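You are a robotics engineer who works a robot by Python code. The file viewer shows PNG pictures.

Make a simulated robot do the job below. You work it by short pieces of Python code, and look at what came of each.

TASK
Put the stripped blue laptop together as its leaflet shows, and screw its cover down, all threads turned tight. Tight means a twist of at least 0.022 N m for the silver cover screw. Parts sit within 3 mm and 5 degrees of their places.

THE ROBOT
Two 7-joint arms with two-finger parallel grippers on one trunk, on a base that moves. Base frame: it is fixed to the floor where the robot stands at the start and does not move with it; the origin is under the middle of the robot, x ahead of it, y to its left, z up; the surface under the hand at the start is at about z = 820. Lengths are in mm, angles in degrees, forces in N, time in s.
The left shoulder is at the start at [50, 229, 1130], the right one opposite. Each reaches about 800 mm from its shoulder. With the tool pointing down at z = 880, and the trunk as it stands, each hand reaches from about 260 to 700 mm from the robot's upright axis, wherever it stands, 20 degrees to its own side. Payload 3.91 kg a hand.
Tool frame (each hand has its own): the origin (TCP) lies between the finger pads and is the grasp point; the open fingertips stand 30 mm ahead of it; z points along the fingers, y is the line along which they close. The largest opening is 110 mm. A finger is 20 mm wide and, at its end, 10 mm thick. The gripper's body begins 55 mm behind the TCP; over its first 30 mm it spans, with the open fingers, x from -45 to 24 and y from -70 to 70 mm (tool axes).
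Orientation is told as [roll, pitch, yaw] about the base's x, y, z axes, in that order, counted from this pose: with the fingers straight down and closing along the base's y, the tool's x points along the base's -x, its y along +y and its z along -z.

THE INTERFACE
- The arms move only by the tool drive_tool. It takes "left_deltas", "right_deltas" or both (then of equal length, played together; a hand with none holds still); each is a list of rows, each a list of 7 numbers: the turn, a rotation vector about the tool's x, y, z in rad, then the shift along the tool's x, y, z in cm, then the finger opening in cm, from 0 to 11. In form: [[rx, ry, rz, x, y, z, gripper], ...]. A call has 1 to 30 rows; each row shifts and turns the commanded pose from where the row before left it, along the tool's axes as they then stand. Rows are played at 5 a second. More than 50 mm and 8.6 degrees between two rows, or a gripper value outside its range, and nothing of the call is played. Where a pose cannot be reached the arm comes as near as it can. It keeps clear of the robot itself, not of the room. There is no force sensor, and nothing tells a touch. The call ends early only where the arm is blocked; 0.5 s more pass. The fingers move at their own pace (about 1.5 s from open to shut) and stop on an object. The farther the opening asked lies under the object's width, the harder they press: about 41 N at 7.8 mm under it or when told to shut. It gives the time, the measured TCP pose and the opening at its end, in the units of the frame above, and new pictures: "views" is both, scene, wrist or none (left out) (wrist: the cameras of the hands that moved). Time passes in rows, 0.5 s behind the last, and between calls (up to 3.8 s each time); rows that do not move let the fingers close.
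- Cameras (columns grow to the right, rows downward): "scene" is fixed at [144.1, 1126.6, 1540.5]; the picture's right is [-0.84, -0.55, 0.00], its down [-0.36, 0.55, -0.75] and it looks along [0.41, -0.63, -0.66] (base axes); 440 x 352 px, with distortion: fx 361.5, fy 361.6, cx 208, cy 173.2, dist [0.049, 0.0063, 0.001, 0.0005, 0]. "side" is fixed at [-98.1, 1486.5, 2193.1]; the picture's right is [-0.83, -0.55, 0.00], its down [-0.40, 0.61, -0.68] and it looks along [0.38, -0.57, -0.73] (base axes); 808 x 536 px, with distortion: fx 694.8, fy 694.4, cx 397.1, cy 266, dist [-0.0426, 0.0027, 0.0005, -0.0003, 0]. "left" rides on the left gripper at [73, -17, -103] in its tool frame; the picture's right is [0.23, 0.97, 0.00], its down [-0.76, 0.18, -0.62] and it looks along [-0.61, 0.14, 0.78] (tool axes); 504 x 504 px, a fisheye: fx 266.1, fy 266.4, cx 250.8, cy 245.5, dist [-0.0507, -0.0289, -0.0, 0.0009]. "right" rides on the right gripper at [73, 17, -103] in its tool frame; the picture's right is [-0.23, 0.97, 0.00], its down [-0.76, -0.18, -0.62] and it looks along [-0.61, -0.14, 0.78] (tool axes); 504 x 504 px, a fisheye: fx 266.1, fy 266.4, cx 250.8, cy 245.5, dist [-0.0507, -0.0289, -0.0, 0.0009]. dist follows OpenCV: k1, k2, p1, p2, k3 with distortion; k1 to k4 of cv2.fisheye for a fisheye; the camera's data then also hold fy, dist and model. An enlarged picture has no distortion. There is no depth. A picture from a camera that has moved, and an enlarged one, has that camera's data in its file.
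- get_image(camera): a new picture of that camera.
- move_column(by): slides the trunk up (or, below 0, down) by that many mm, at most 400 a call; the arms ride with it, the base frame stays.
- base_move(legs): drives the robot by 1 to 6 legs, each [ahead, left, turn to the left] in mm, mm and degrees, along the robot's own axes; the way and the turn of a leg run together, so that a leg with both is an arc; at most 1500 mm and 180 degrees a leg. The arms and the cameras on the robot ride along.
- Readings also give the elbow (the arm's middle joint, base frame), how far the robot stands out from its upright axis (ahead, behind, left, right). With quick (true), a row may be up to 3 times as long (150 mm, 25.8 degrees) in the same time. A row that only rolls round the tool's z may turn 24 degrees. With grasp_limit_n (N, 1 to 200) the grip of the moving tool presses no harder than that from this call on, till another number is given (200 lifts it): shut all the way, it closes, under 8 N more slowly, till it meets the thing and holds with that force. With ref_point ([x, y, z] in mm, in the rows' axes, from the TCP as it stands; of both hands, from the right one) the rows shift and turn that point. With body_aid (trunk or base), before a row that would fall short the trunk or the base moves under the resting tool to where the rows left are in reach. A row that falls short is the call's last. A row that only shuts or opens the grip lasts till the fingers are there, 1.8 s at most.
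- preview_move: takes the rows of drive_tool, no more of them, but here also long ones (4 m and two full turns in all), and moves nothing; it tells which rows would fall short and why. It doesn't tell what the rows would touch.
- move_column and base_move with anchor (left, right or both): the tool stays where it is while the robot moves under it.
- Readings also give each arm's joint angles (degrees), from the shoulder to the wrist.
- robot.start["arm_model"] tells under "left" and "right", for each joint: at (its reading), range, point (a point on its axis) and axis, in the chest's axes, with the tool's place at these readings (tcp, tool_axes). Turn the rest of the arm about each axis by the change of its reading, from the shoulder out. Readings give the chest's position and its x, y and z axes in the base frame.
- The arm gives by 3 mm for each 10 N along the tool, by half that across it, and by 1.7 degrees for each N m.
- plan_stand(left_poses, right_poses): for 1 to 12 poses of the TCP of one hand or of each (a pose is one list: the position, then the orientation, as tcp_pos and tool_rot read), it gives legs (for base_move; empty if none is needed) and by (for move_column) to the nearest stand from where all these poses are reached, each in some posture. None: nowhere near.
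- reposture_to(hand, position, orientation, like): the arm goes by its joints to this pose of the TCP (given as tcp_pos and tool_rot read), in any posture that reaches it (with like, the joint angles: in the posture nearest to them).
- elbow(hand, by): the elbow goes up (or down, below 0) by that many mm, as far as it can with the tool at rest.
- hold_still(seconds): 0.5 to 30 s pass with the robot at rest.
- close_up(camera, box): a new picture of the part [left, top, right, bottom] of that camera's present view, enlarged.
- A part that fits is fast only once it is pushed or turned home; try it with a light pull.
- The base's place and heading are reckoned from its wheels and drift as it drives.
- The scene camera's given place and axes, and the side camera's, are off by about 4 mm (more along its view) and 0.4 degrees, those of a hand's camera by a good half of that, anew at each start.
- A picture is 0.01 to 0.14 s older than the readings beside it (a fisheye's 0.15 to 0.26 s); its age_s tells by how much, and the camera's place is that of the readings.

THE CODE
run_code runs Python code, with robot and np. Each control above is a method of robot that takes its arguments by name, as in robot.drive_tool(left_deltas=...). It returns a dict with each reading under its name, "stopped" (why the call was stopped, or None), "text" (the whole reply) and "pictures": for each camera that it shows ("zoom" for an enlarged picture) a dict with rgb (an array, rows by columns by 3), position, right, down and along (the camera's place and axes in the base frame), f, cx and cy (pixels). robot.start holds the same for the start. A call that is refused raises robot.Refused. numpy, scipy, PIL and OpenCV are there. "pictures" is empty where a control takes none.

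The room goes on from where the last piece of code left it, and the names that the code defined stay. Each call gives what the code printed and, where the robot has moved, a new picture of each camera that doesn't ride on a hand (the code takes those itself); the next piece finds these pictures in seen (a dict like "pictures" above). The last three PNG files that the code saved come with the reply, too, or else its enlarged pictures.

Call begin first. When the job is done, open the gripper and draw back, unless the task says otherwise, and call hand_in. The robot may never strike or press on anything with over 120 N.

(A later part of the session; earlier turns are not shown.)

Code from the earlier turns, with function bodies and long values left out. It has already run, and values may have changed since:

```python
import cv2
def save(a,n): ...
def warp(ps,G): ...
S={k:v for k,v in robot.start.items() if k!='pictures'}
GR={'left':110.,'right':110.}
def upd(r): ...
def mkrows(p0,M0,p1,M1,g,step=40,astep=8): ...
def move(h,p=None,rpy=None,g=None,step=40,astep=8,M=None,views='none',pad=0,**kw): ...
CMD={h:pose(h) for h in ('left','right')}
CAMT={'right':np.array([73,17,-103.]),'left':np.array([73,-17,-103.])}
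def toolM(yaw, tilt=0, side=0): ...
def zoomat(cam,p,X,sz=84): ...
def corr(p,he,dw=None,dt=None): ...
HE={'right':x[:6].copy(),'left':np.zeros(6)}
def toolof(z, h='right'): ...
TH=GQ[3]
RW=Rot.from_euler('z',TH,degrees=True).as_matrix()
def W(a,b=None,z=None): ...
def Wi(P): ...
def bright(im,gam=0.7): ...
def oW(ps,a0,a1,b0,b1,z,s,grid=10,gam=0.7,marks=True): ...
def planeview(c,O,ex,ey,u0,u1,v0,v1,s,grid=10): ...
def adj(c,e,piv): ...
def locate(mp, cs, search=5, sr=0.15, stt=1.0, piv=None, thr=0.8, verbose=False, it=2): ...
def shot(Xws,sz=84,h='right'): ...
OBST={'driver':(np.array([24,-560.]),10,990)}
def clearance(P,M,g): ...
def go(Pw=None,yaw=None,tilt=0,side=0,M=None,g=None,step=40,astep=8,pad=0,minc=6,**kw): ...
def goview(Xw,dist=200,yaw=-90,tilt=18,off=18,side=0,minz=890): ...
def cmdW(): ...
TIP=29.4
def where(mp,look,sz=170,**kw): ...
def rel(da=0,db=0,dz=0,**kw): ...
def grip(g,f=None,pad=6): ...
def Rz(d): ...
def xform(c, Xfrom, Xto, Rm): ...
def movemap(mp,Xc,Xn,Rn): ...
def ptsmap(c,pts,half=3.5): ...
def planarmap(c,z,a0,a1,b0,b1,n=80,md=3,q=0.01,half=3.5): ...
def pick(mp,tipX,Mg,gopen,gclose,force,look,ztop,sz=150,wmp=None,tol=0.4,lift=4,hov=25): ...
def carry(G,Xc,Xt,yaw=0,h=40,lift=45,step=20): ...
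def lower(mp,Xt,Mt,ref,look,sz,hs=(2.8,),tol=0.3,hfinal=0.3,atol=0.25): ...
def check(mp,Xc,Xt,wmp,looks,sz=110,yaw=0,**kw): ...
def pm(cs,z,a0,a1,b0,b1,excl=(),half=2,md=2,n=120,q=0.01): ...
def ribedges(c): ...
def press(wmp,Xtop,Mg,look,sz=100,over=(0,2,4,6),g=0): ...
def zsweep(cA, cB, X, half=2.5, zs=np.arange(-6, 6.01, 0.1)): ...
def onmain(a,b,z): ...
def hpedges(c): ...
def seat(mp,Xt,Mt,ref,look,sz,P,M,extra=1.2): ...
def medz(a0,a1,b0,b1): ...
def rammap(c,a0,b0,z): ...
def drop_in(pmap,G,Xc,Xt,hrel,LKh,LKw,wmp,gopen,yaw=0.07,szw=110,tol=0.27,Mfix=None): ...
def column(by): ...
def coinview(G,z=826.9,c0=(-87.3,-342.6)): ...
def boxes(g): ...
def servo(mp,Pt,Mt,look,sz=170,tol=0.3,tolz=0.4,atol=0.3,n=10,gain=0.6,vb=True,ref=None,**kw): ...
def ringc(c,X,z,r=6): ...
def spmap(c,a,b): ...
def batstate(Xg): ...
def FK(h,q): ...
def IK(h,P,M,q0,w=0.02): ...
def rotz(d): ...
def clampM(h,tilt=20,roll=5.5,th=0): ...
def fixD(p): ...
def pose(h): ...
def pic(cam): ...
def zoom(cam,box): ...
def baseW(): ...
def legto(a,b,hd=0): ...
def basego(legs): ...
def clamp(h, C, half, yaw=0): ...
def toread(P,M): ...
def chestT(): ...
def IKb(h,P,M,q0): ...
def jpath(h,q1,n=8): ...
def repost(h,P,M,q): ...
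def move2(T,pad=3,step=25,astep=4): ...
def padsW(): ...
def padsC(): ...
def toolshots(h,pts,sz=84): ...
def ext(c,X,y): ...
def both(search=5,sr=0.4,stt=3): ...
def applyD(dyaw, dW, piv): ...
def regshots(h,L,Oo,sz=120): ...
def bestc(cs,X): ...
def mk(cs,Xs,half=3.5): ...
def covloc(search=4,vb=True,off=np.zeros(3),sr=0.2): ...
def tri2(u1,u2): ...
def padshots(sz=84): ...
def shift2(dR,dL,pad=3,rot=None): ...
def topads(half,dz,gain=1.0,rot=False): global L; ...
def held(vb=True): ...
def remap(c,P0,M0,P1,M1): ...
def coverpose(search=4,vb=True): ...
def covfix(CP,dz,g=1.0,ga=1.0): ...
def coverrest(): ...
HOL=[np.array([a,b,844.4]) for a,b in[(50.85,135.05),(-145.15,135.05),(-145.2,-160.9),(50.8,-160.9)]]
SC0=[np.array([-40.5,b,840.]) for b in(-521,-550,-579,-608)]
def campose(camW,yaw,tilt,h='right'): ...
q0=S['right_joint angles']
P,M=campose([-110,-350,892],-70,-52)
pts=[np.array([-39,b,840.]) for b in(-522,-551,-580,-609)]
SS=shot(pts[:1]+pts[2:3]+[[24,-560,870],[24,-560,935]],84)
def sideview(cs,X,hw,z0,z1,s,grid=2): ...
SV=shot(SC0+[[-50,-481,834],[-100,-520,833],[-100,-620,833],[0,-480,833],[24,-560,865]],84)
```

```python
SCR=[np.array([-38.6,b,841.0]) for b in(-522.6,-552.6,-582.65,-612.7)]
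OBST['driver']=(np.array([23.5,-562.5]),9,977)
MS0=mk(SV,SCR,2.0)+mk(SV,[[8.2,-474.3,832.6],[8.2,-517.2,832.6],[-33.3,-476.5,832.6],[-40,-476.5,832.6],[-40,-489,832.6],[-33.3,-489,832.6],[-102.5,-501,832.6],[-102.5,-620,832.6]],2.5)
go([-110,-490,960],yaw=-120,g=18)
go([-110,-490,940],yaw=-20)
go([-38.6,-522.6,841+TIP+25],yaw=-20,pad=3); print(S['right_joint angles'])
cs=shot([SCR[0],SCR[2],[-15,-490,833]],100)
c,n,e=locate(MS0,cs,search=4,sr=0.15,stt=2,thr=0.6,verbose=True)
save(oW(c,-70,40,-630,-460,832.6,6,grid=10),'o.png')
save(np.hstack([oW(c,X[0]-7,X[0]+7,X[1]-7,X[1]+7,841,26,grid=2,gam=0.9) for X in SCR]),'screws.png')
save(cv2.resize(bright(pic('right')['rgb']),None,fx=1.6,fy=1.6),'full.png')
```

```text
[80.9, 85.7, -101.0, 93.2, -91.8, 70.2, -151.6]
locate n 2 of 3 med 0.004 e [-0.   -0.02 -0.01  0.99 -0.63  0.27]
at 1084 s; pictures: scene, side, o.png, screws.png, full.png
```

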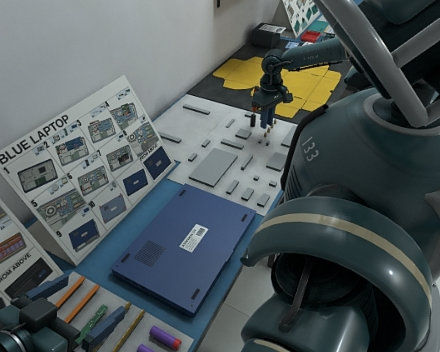

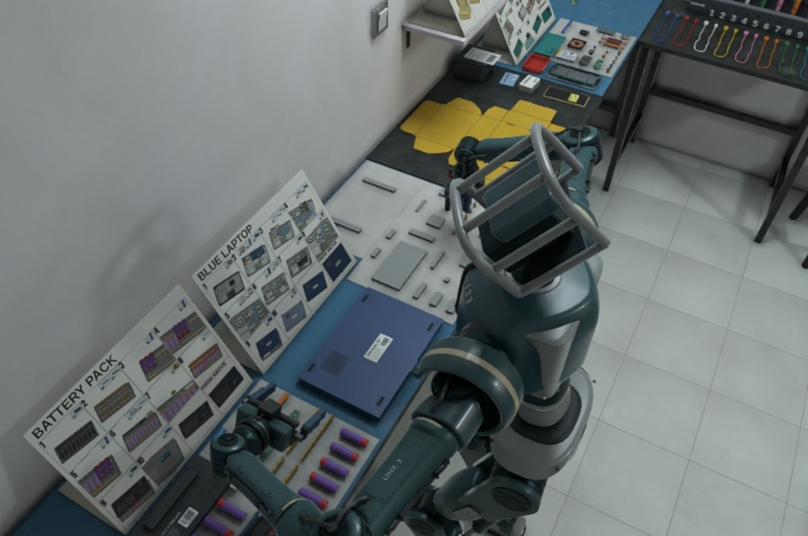

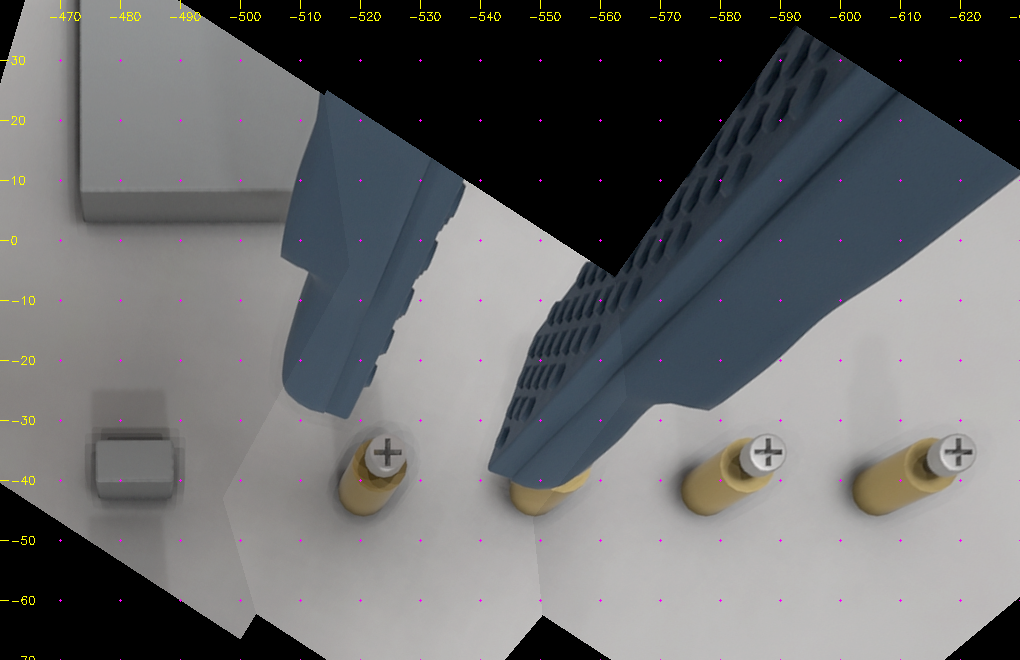

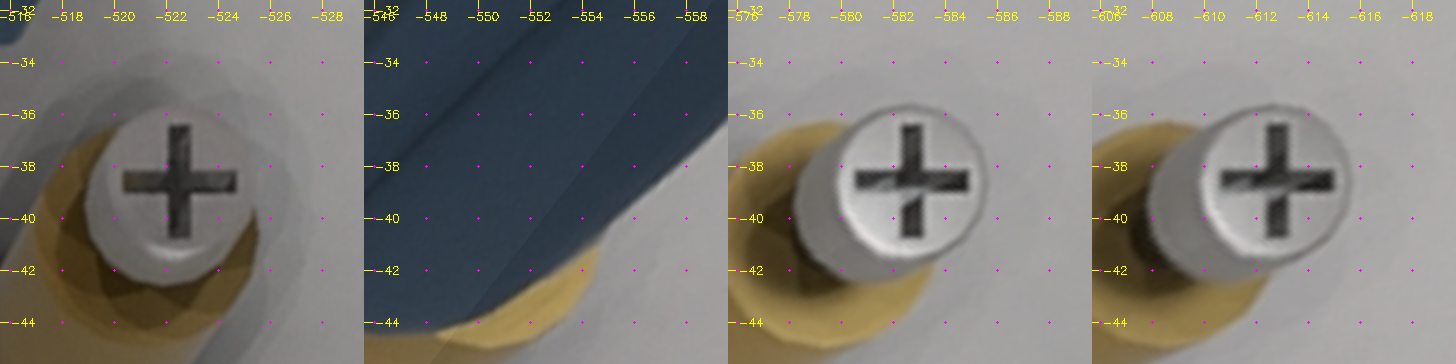

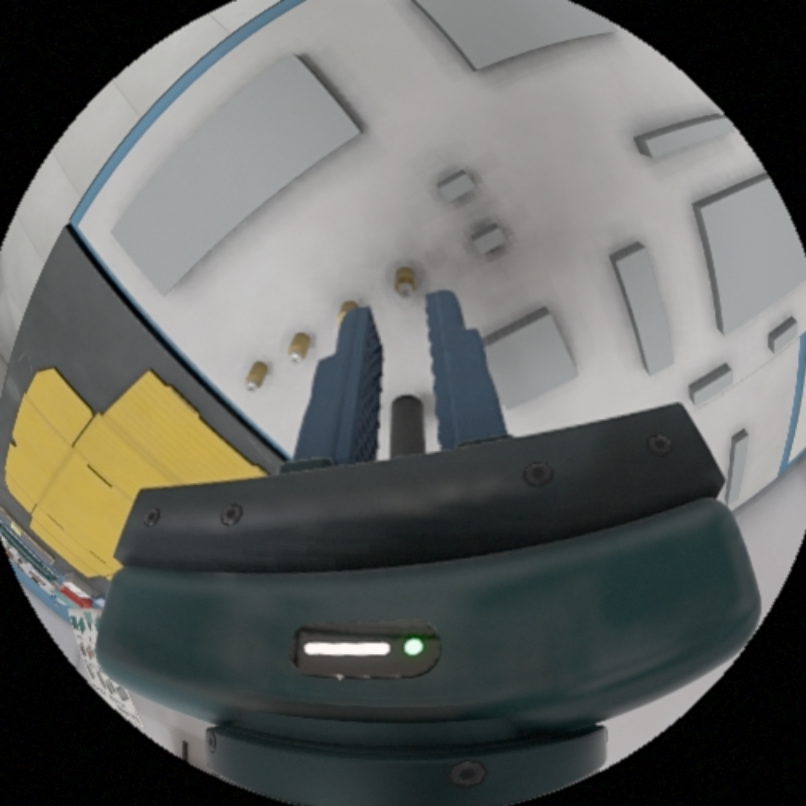

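```python
ex=shot([[-70,-490,833],[-110,-610,833],[-110,-510,833],[30,-420,833],[-120,-410,833],[-40,-400,833]],110)
piv=cs[0]['position']; SV2=c+[adj(x,e,piv) for x in ex]
save(oW(SV2,-170,90,-640,-350,832.6,4,grid=10),'o.png')
```

```text
at 1084 s; pictures: o.png
```

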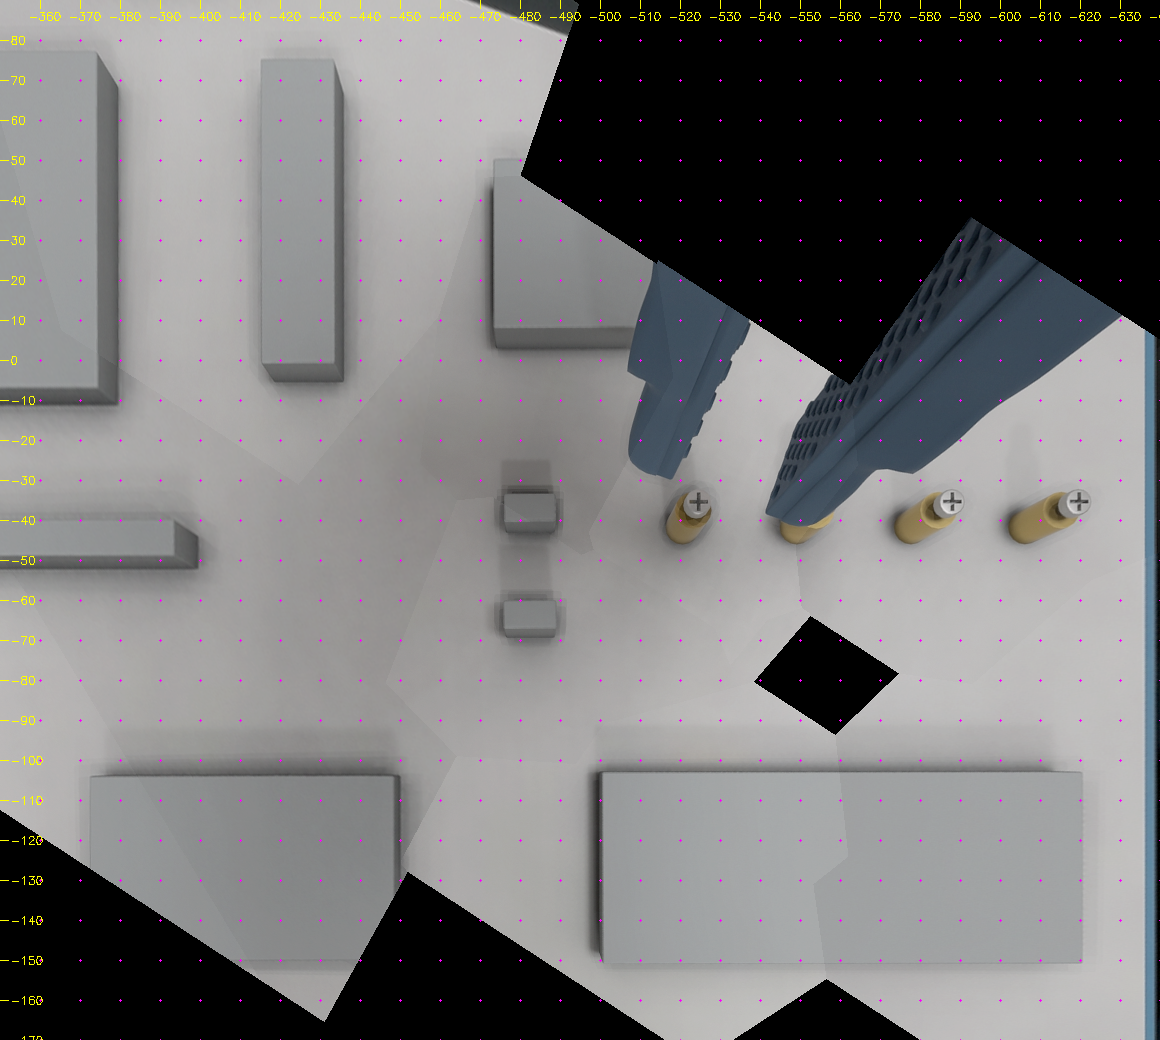

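```python
MSR=mk(SV2,[[a,b,832.6] for a,b in[(-102.8,-500.7),(-102.8,-620.6),(-150.8,-500.7),(-150.8,-620.6),(-104,-448.5),(-104,-372.6),(-49,-393.5),(-40,-393.5),(-7,-374.3),(-1,-415.3),(-1,-433.5),(8.2,-473.5),(-33.3,-476.2),(-33.3,-488.8),(-40.5,-476.2),(-40.5,-488.8)]],3)
t0=mk(SV2,[SCR[0]],2.5)[0][1]; t2=mk(SV2,[SCR[2]],2.5)[0][1]
def smap(i): return MSR+[(SCR[k],t0 if k==i else t2) for k in range(i,4)]
def slook(i): return [SCR[i],[-45,-482,833],[-110,-500,833],[-110,-610,833],SCR[3]]
i=0; Mt=toolM(-20+TH)
servo(smap(i),SCR[i]+[0,0,8],Mt,slook(i),100,tol=0.5,tolz=0.8,thr=0.7)
rel(dz=-6,pad=3)
P,M,cs=servo(smap(i),SCR[i]+[0,0,1],Mt,slook(i),100,tol=0.4,tolz=0.8,thr=0.7)
grip(12,8,2)
P,M,cs=servo(smap(i),SCR[i]+[0,0,-2.1],Mt,slook(i),100,tol=0.2,tolz=0.3,thr=0.7,n=14)
def tipshot(sz=60,dz=3):
    p=pic('right'); P,M=toolof(corr(p,HE['right'])); return corr(zoomat('right',p,P+M@[0,0,TIP+dz],sz),HE['right'])
save(bright(tipshot()['rgb'][::-1,::-1].copy()),'tip.png')
```

```text
Traceback (most recent call last):
  File "code150", line 7, in <module>
    servo(smap(i),SCR[i]+[0,0,8],Mt,slook(i),100,tol=0.5,tolz=0.8,thr=0.7)
    ~~~~~^^^^^^^^^^^^^^^^^^^^^^^^^^^^^^^^^^^^^^^^^^^^^^^^^^^^^^^^^^^^^^^^^
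  File "code73", line 11, in servo
    assert np.abs(d).max()<7 and np.abs(da).max()<4,(d,da)
           ^^^^^^^^^^^^^^^^^^^^^^^^^^^^^^^^^^^^^^^^
AssertionError: (array([ -0.337,   0.962, -15.742]), array([-0.028, -0.313, -0.15 ]))
at 1084 s; pictures: 3420_zoom.png, 3421_zoom.png, 3422_zoom.png
```

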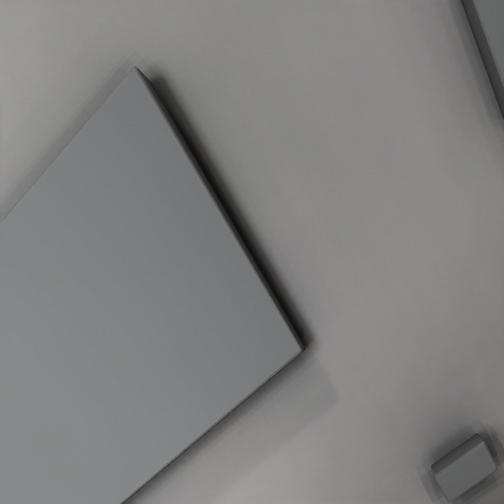

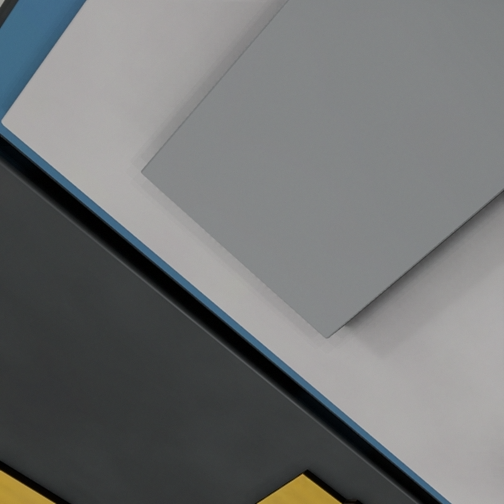

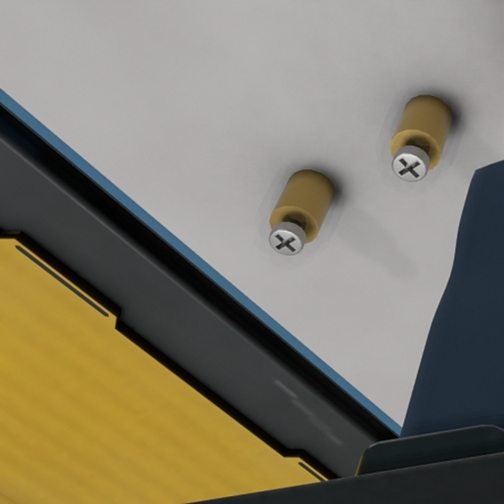

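```python
rel(-0.3,0.9,-15.7,pad=3)
servo(smap(i),SCR[i]+[0,0,8],Mt,slook(i),100,tol=0.5,tolz=0.8,thr=0.7)
rel(dz=-6,pad=3)
P,M,cs=servo(smap(i),SCR[i]+[0,0,1],Mt,slook(i),100,tol=0.4,tolz=0.8,thr=0.7)
grip(12,8,2)
P,M,cs=servo(smap(i),SCR[i]+[0,0,-2.1],Mt,slook(i),100,tol=0.2,tolz=0.3,thr=0.7,n=14)
def tipshot(sz=60,dz=3):
    p=pic('right'); P,M=toolof(corr(p,HE['right'])); return corr(zoomat('right',p,P+M@[0,0,TIP+dz],sz),HE['right'])
save(bright(tipshot()['rgb'][::-1,::-1].copy()),'tip.png')
```

```text
servo 1 steps -> d [ 0.27 -0.04  0.03] da [-0.04 -0.3  -0.07] n 9 
servo 10 steps -> d [ 0.52 -0.1  -0.1 ] da [-0.08  0.07  0.12] n 8 NOT CONVERGED
servo 4 steps -> d [-0.17  0.01 -0.14] da [0.02 0.07 0.04] n 8
at 1101 s; pictures: scene, side, tip.png
```

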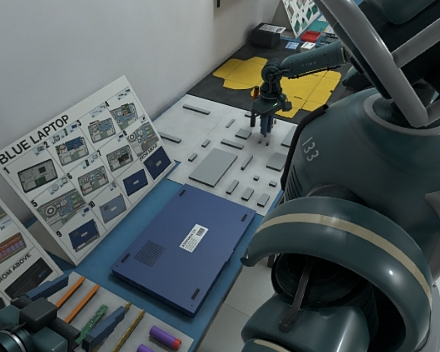

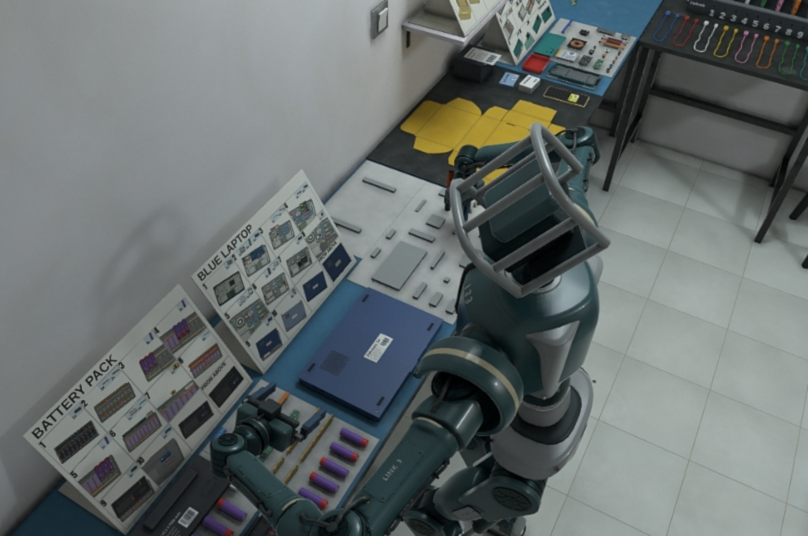

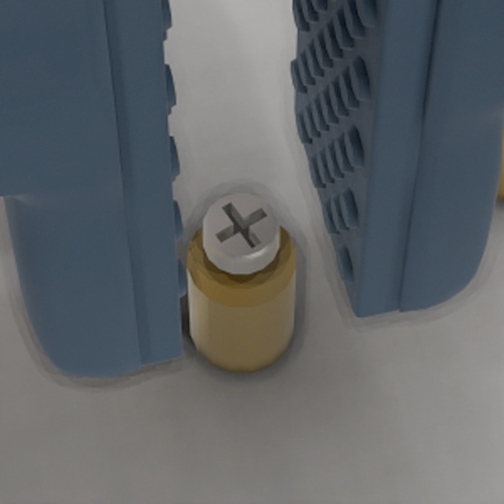

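```python
print(grip(0,10,5))
a1=tipshot(); P,M,cs,n=where(smap(1),slook(0),100,thr=0.7); print((P+RW.T@M@[0,0,TIP]-SCR[0]).round(2))
rel(dz=1.5,pad=3)
a2=tipshot(); P,M,cs,n=where(smap(1),slook(0),100,thr=0.7); print((P+RW.T@M@[0,0,TIP]-SCR[0]).round(2),S['right_opening'])
save(np.hstack([bright(a['rgb'][::-1,::-1].copy()) for a in(a1,a2)]),'tip.png')
```

```text
5.0
[ 0.16 -0.05 -1.89]
[ 0.15 -0.06 -0.76] 5.0
at 1104 s; pictures: scene, side, tip.png
```

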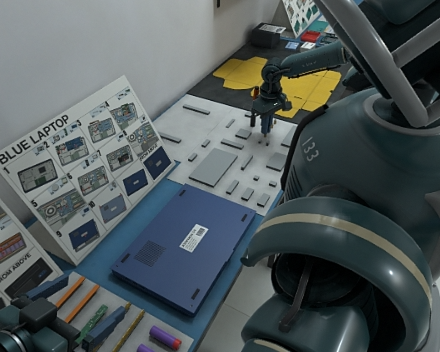

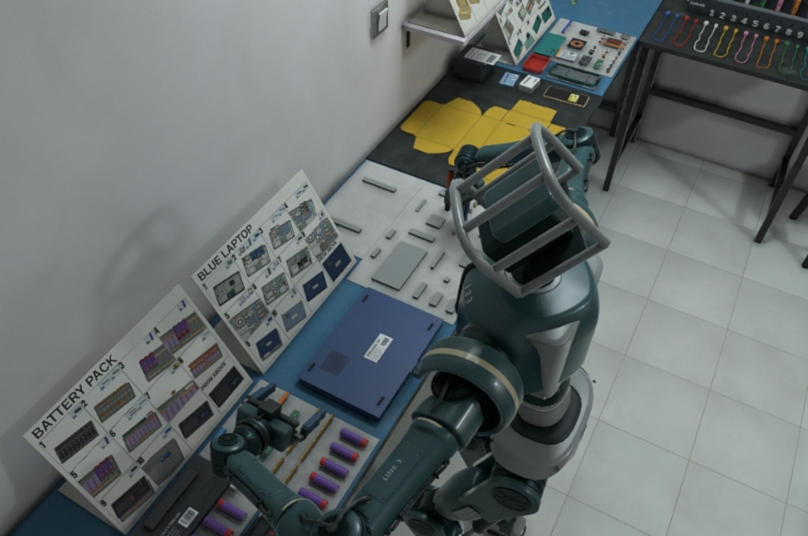

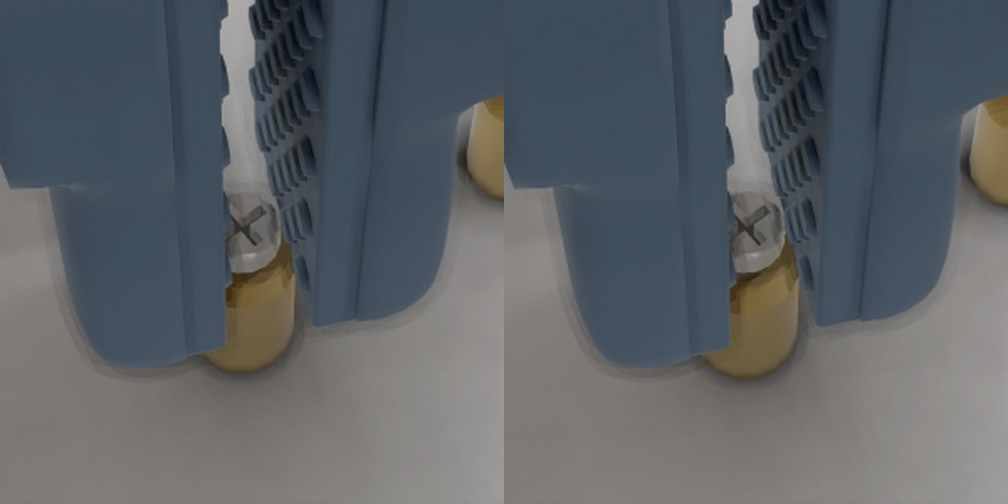

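```python
rel(dz=3,pad=3); a1=tipshot()
rel(dz=12,pad=3,step=4); a2=tipshot()
rel(dz=20,pad=3); a3=tipshot(); print(S['right_opening'])
save(np.hstack([bright(a['rgb'][::-1,::-1].copy()) for a in(a1,a2,a3)]),'tip.png')
```

```text
5.3
at 1107 s; pictures: scene, side, tip.png
```

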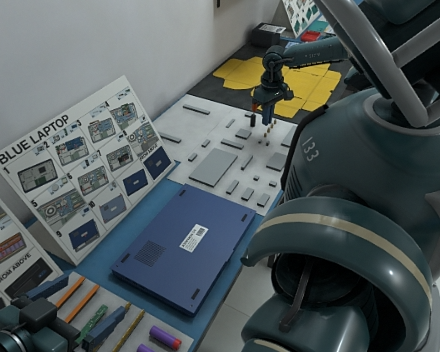

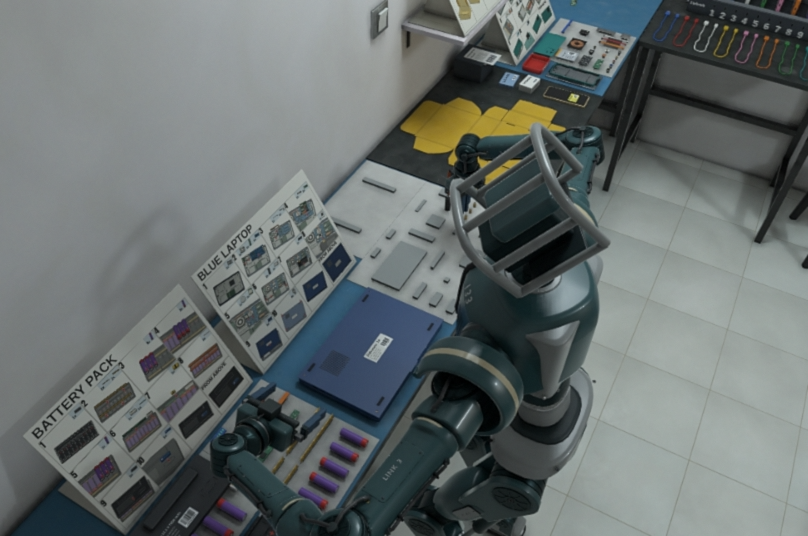

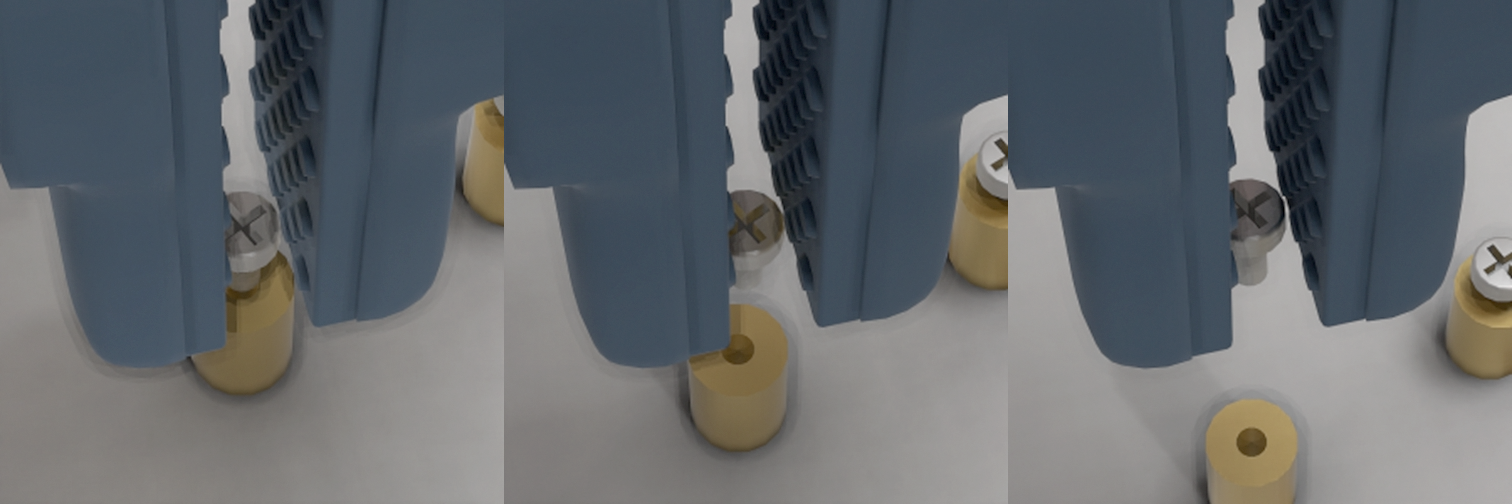

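```python
def lgo(P,M,pad=3):
    rows=mkrows(*CMD['left'],P,M,GR['left'],40,8)
    t=robot.preview_move(left_deltas=rows[:30])['text']; assert t.startswith('every'),t
    move('left',P,M=M,pad=pad)
def lview(X,dist=265,dz=45,yaw=-90,via=40):
    cam=np.array(X,float)-dist*np.array([np.cos(np.radians(yaw)),np.sin(np.radians(yaw)),0])+[0,0,dz]
    P,M=campose(cam,yaw,-55,'left')
    if via:
        if Wi(CMD['left'][0])[2]<P[2]+via-5: lgo(CMD['left'][0]+[0,0,via],CMD['left'][1],0)
        lgo(P+[0,0,via],M,0)
    lgo(P,M); print('left at',Wi(pose('left')[0]).round(0),S['left_joint angles'])
go([-70,-470,930],yaw=-20,step=25)
go([-20,-200,930],yaw=-20,step=25)
lview(HOL[0])
go(HOL[0]+[0,0,TIP+30],yaw=0,step=25,pad=3); print(S['right_joint angles'],S['right_opening'])
def sideshot(X,sz=84):
    p=pic('left'); return corr(zoomat('left',p,W(X),sz),HE['left'])
tp=Wi(pose('right')[0]+pose('right')[1]@[0,0,TIP])
c=sideshot(tp+[0,0,-10]); save(sideview(c,tp,18,838,885,20),'side.png')
save(bright(tipshot()['rgb'][::-1,::-1].copy()),'tip.png')
```

```text
left at [ 68. 274. 890.] [64.1, 56.9, -87.7, 68.9, 143.9, -67.4, -103.4]
[79.2, -15.5, -96.0, 51.2, -96.2, 81.2, -111.6] 5.2
at 1116 s; pictures: scene, side, side.png, tip.png
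```

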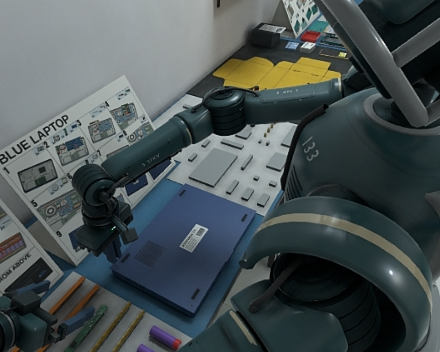

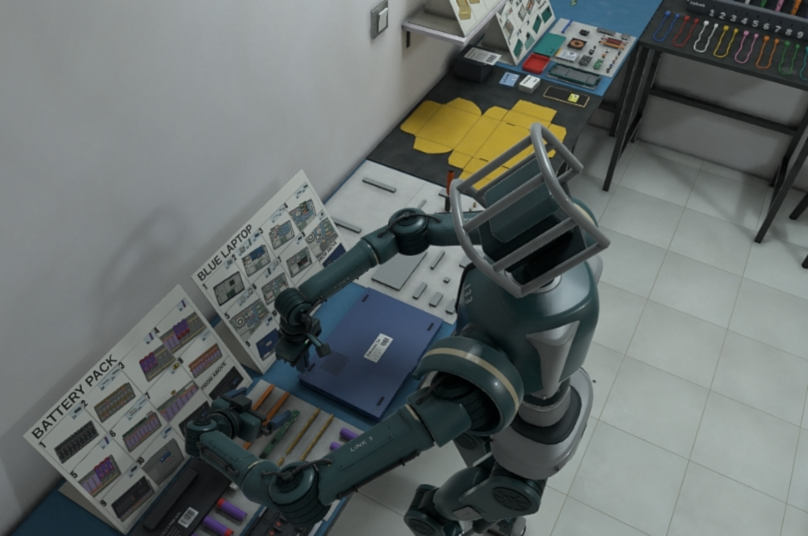

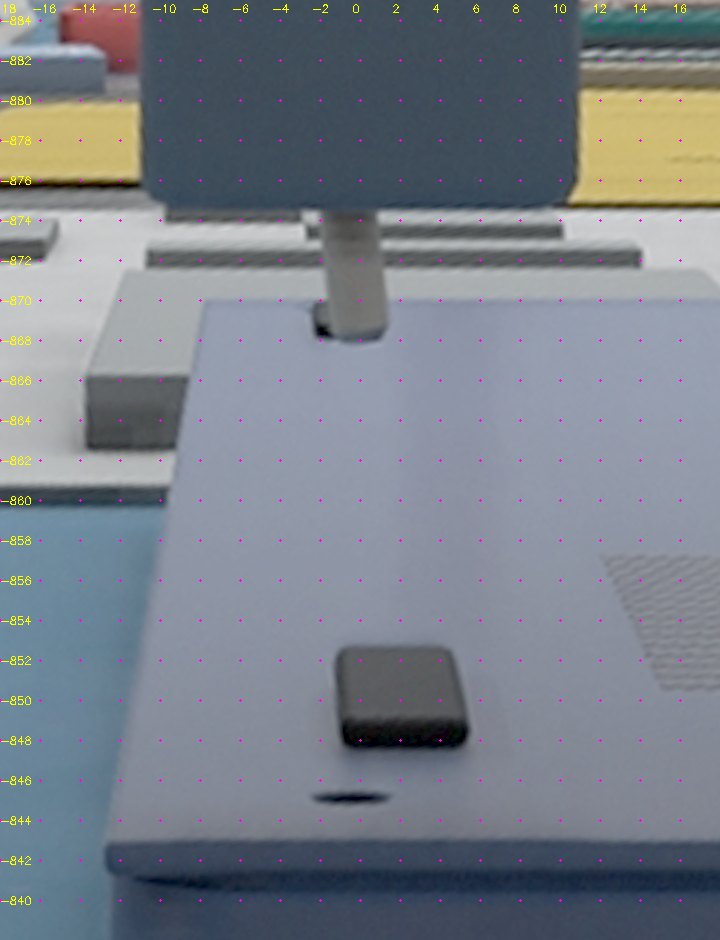

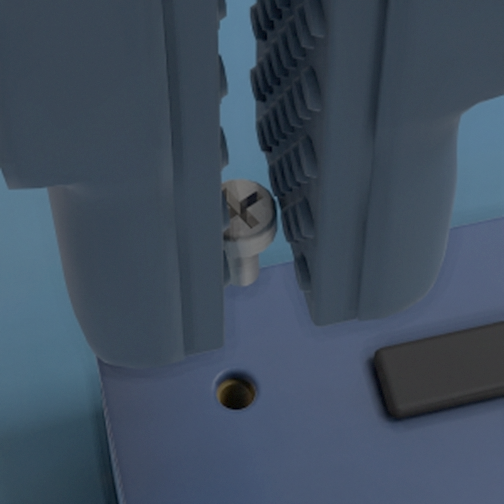

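```python
from scipy.ndimage import map_coordinates, gaussian_filter1d
def pv(c,O,ex,ey,u0,u1,v0,v1,s):
    us=u0+np.arange(int((u1-u0)*s))/s; vs=v0+np.arange(int((v1-v0)*s))/s
    return warp(c if isinstance(c,list) else [c],O+us[None,:,None]*ex+vs[:,None,None]*ey).astype(float),us,vs
def sideframe(c,X):
    d=W(X)-c['position']; d[2]=0; d/=np.linalg.norm(d); return W(X[0],X[1],0),np.array([d[1],-d[0],0]),d
UP=np.array([0,0,1.])
def holeL(c,X,w=5):
    O,ex,d=sideframe(c,X); im,us,vs=pv(c,O,ex,UP,-w,w,X[2]-2,X[2]+2.5,20); g=im.sum(2)
    bg=np.median(g,axis=1,keepdims=True); wt=np.clip((bg-g)/bg-0.25,0,None)
    i,j=np.unravel_index(cv2.GaussianBlur(wt,(0,0),sigmaX=15,sigmaY=3).argmax(),wt.shape); m=(np.abs(us-us[j])<2.4)[None,:]&(np.abs(vs-vs[i])<0.7)[:,None]; wt=wt*m
    return (wt.sum(0)@us)/wt.sum(),(wt.sum(1)@vs)/wt.sum()
def fingerL(c,X,tp,near=9):
    O,ex,d=sideframe(c,X); D=np.linalg.norm((O-c['position'])[:2]); u0=(W(tp)-O)@ex; z0=tp[2]
    im,us,vs=pv(c,O-near*d,ex,UP,u0-16,u0+16,z0-5,z0+10,20)
    col=np.median(im[(vs>z0+4)][:,np.abs(us-u0)<5].reshape(-1,3),0); dist=np.minimum(np.linalg.norm(im-col,axis=2),45)
    def ed(p,x,sg):
        g=gaussian_filter1d(p,3,order=1)*sg; k=g.argmax(); lo=max(0,k-8); w=np.clip(g[lo:k+9]-g[k]*0.5,0,None); return (w@x[lo:k+9])/w.sum()
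    pr=dist[(vs>z0+3.5)&(vs<z0+8)].mean(0); l=us<u0-7; r=us>u0+7
    ul=ed(pr[l],us[l],-1); ur=ed(pr[r],us[r],1); uc=(ul+ur)/2
    m=(np.abs(us-uc)>4)&(np.abs(us-uc)<8); zb=ed(dist[:,m].mean(1),vs,-1)
    return uc,zb,ur-ul
def intool(c,h='right'):
    P,M=toolof(c,h); q=dict(c); q['position']=M.T@(c['position']-P)
    for k in('right','down','along'): q[k]=M.T@c[k]
    return q
EX,EY=np.array([1.,0,0]),np.array([0,1.,0])
def holeR(q,gap,x0,y0,R=1.9,srch=2.5):
    im,us,vs=pv(q,np.array([0,0,TIP+gap]),EX,EY,x0-6,x0+6,y0-6,y0+6,20); g=cv2.GaussianBlur(im[...,2],(0,0),1.5)
    th=np.radians(np.arange(-80,110,5)); best=(-1e9,0,0)
    xs=np.arange(-srch,srch,0.05); Xg,Yg=np.meshgrid(xs,xs); sc=0
    for t in th:
        f=lambda r:map_coordinates(g,[(6+Yg+r*np.sin(t))*20,(6+Xg+r*np.cos(t))*20],order=1)
        sc=sc+f(R+0.15)-f(R-0.15)
    i,j=np.unravel_index(sc.argmax(),sc.shape); return x0+xs[j],y0+xs[i],sc.max()/len(th)
def meas(X,show=False):
    P,M=pose('right'); tp=Wi(P+M@[0,0,TIP])
    cL=sideshot((tp+X)/2); uf,zf,wd=fingerL(cL,X,tp+[0,0,HL[2]]); gap=zf-HL[1]
    q=intool(tipshot(60,gap/2)); h0=M.T@(W(X)-P); x,y,sc=holeR(q,gap,HL[0]-uf,h0[1])
    print('gap %.2f (read %.2f) hole in tool: xL %.2f xR %.2f y %.2f | w %.1f sc %.0f'%(gap,tp[2]-X[2],HL[0]-uf,x,y,wd,sc))
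    if show:
        a=sideview(cL,X,12,X[2]-4,X[2]+20,24); b=planeview(q,np.array([0,0,TIP+gap]),EY,EX,-12,12,-12,12,24,2)
        cv2.circle(b,(int((12+y)*24),int((12+x)*24)),int(1.9*24),(255,0,0),1); save(np.hstack([a,b]),'m.png')
    return np.array([HL[0]-uf,x,y,gap]),cL,q
X=HOL[0]
go(X+[0,0,TIP+12],yaw=0,pad=3,step=8)
cL=sideshot(X+[0,0,5]); HL=list(holeL(cL,X))+[0.5]; print(HL)
m,cL,q=meas(X,True)
save(planeview(q,np.array([0,0,TIP+6.7]),EY,EX,-8,8,-10,6,36,2),'tipR.png')
```

```text
[np.float64(-0.033555890481573133), np.float64(845.4370991323967), 0.5]
gap 11.84 (read 12.80) hole in tool: xL -0.23 xR -0.33 y -0.13 | w 20.9 sc 30
at 1118 s; pictures: scene, side, m.png, tipR.png
```

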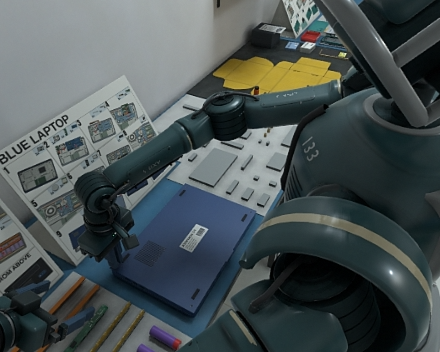

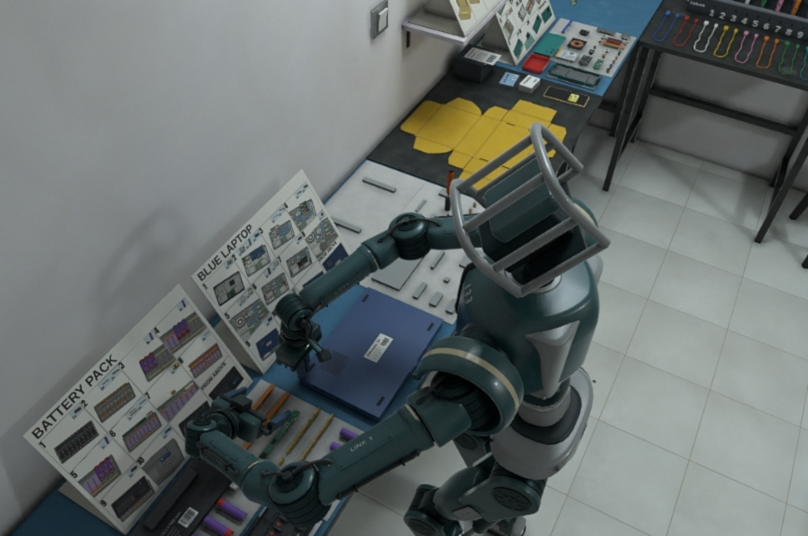

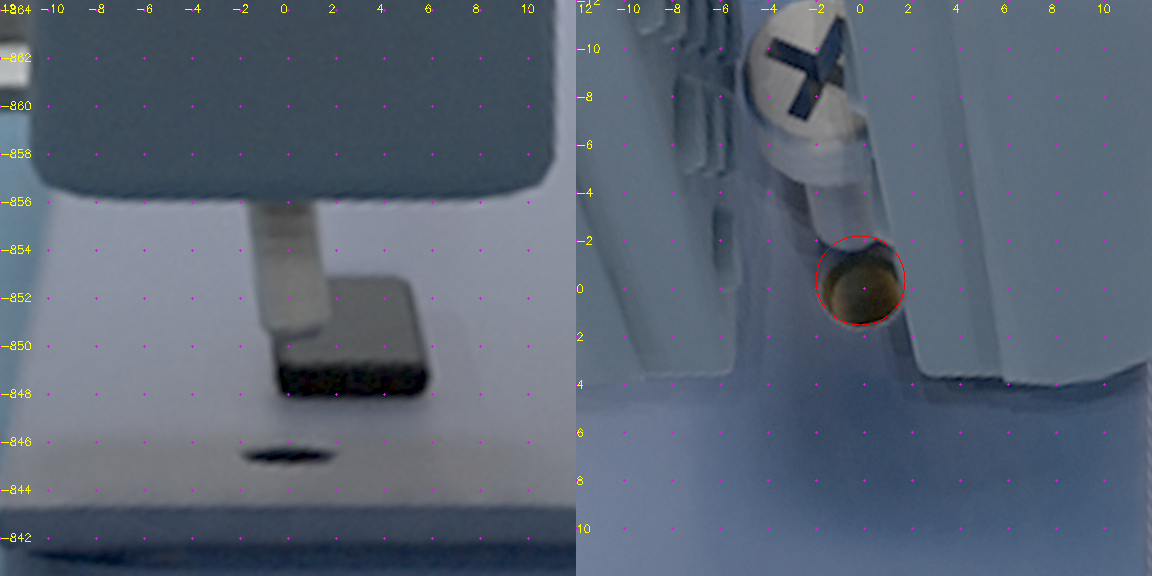

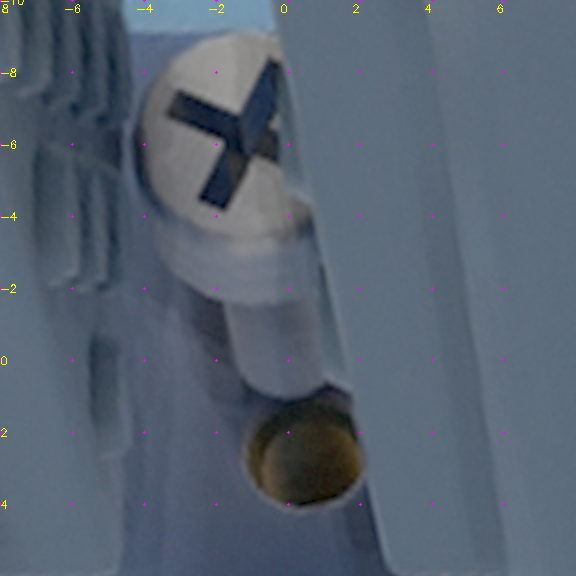

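```python
def tstep(dx,dy,dz,pad=3):
    M=CMD['right'][1]; go(cmdW()+RW.T@(M@np.array([dx,dy,0]))+[0,0,dz],pad=pad,minc=0)
def hservo(X,tx,ty,gap,tol=0.18,tolz=0.35,n=12,m=None):
    for i in range(n+1):
        if m is None or i: m,cL,q=meas(X)
        d=np.array([(m[0]+m[1])/2-tx,m[2]-ty,gap-m[3]])
        if np.abs(d[:2]).max()<tol and abs(d[2])<tolz: return m
        assert np.abs(d[:2]).max()<3 and abs(d[2])<8 and abs(m[0]-m[1])<1.2,(m,d)
        if i==n: break
        g=0.6 if i<3 else 0.4; dd=d*g+(1-g)*np.sign(d)*np.maximum(0,np.abs(d)-0.8); tstep(*dd)
    print('NOT CONVERGED'); return m
m=hservo(X,-0.05,-0.05,7.6)
tstep(0,0,-2.0); m,cL,q=meas(X,True)
```

```text
gap 11.84 (read 12.80) hole in tool: xL -0.22 xR -0.32 y -0.13 | w 20.9 sc 26
gap 7.60 (read 7.90) hole in tool: xL -0.47 xR -0.57 y -0.13 | w 21.0 sc 12
gap 7.91 (read 8.10) hole in tool: xL -0.39 xR -0.39 y -0.07 | w 21.0 sc 18
gap 7.85 (read 8.00) hole in tool: xL -0.41 xR -0.46 y -0.08 | w 21.0 sc 16
gap 6.64 (read 5.60) hole in tool: xL 0.17 xR 0.27 y -0.83 | w 21.0 sc 16
gap 7.81 (read 7.70) hole in tool: xL 0.46 xR 0.46 y -0.60 | w 21.0 sc 17
gap 7.90 (read 7.40) hole in tool: xL 0.32 xR 0.22 y 0.51 | w 20.9 sc 16
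gap 7.87 (read 7.40) hole in tool: xL 0.24 xR 0.19 y 0.45 | w 20.9 sc 14
gap 7.71 (read 7.90) hole in tool: xL -0.36 xR -0.36 y -0.58 | w 21.0 sc 18
gap 7.80 (read 8.50) hole in tool: xL 0.24 xR 0.19 y 0.49 | w 20.9 sc 15
gap 6.80 (read 7.00) hole in tool: xL 0.27 xR 0.22 y 0.39 | w 20.9 sc 13
gap 6.66 (read 6.30) hole in tool: xL -0.38 xR -0.38 y -0.47 | w 21.0 sc 10
gap 7.69 (read 6.80) hole in tool: xL -0.30 xR -0.30 y -0.53 | w 21.0 sc 17
NOT CONVERGED
gap 5.51 (read 6.60) hole in tool: xL -0.40 xR -0.30 y -0.39 | w 21.0 sc 8
at 1129 s; pictures: scene, side, m.png
```

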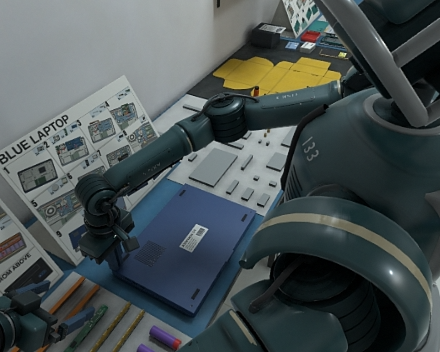

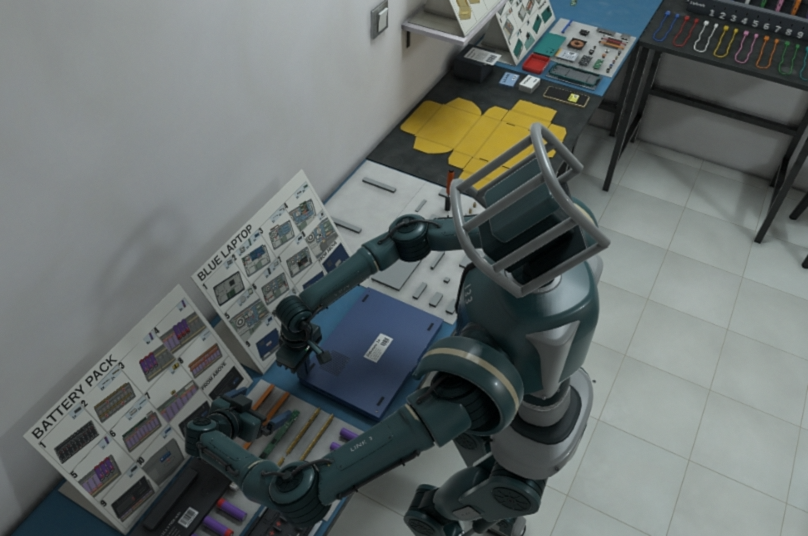

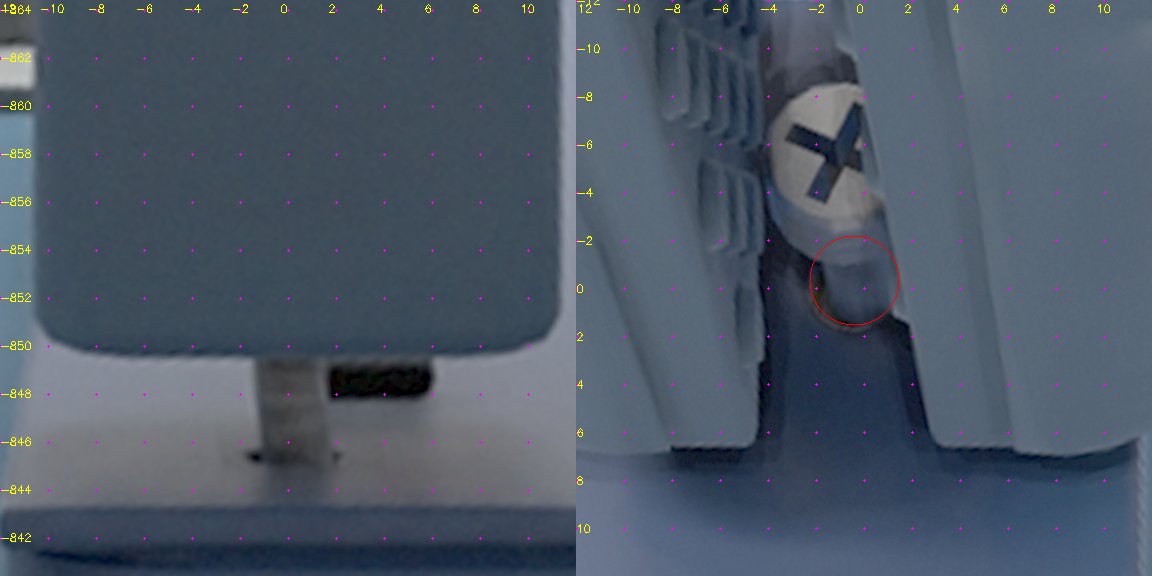

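```python
ims=[]
def snap(cL,q,gap):
    return np.vstack([sideview(cL,X,7,X[2]-2,X[2]+9,26),planeview(q,np.array([0,0,TIP-2.5]),EY,EX,-7,7,-6,8,26,2)])
for k in range(3):
    tstep(0,0,-0.7); m,cL,q=meas(X); ims.append(snap(cL,q,m[3]))
save(np.hstack(ims),'m.png'); print(S['right_opening'])
```

```text
gap 4.50 (read 3.60) hole in tool: xL -0.39 xR 0.21 y -0.31 | w 21.0 sc 8
gap 3.54 (read 3.10) hole in tool: xL -1.12 xR -0.02 y -0.25 | w 21.0 sc 8
gap 3.95 (read 3.30) hole in tool: xL -0.82 xR 0.03 y -0.25 | w 21.0 sc 7
5.3
at 1132 s; pictures: scene, side, m.png
```

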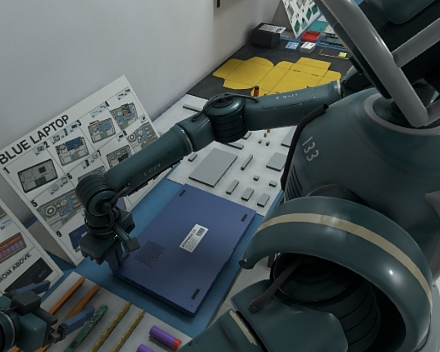

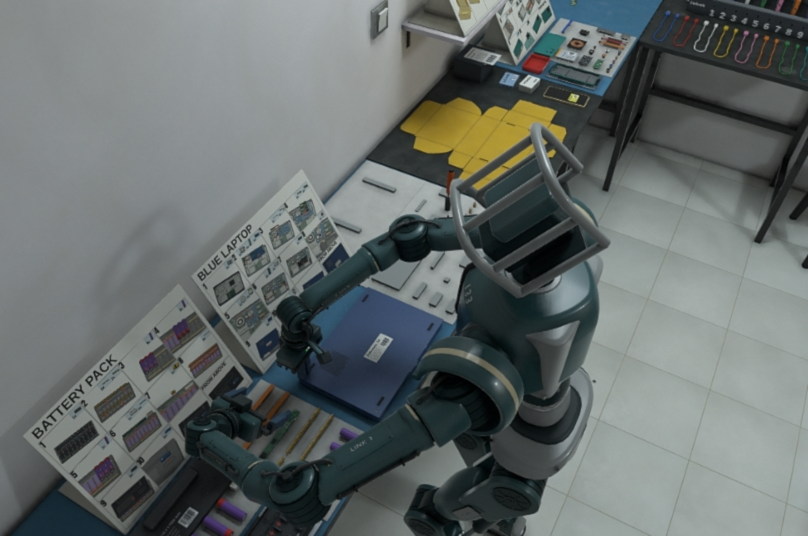

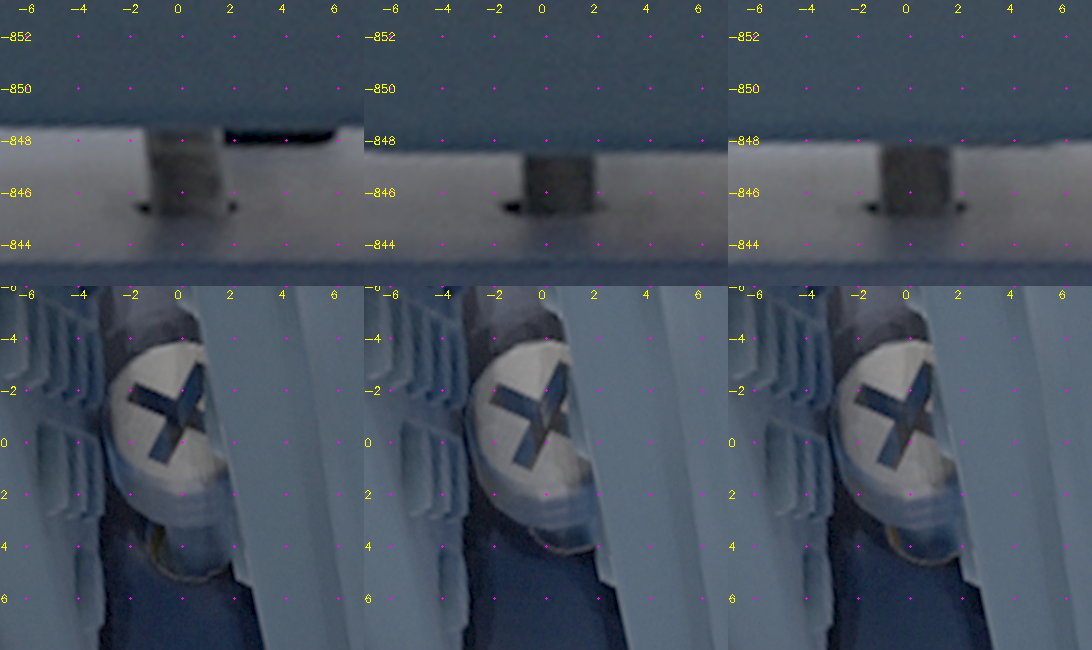

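```python
ims=[]
for k in range(3):
    tstep(0,0,-0.5); m,cL,q=meas(X); ims.append(snap(cL,q,m[3]))
save(np.hstack(ims),'m.png'); print(S['right_opening'],cmdW()-[0,0,TIP]-X)
```

```text
gap 3.91 (read 3.20) hole in tool: xL -0.81 xR 0.09 y -0.25 | w 21.0 sc 8
gap 2.92 (read 3.00) hole in tool: xL -0.21 xR 1.79 y -0.50 | w 21.0 sc 6
gap 3.03 (read 3.10) hole in tool: xL -0.25 xR 1.80 y -0.44 | w 21.0 sc 7
5.3 [ 0.26  -0.215  3.02 ]
at 1135 s; pictures: scene, side, m.png
```

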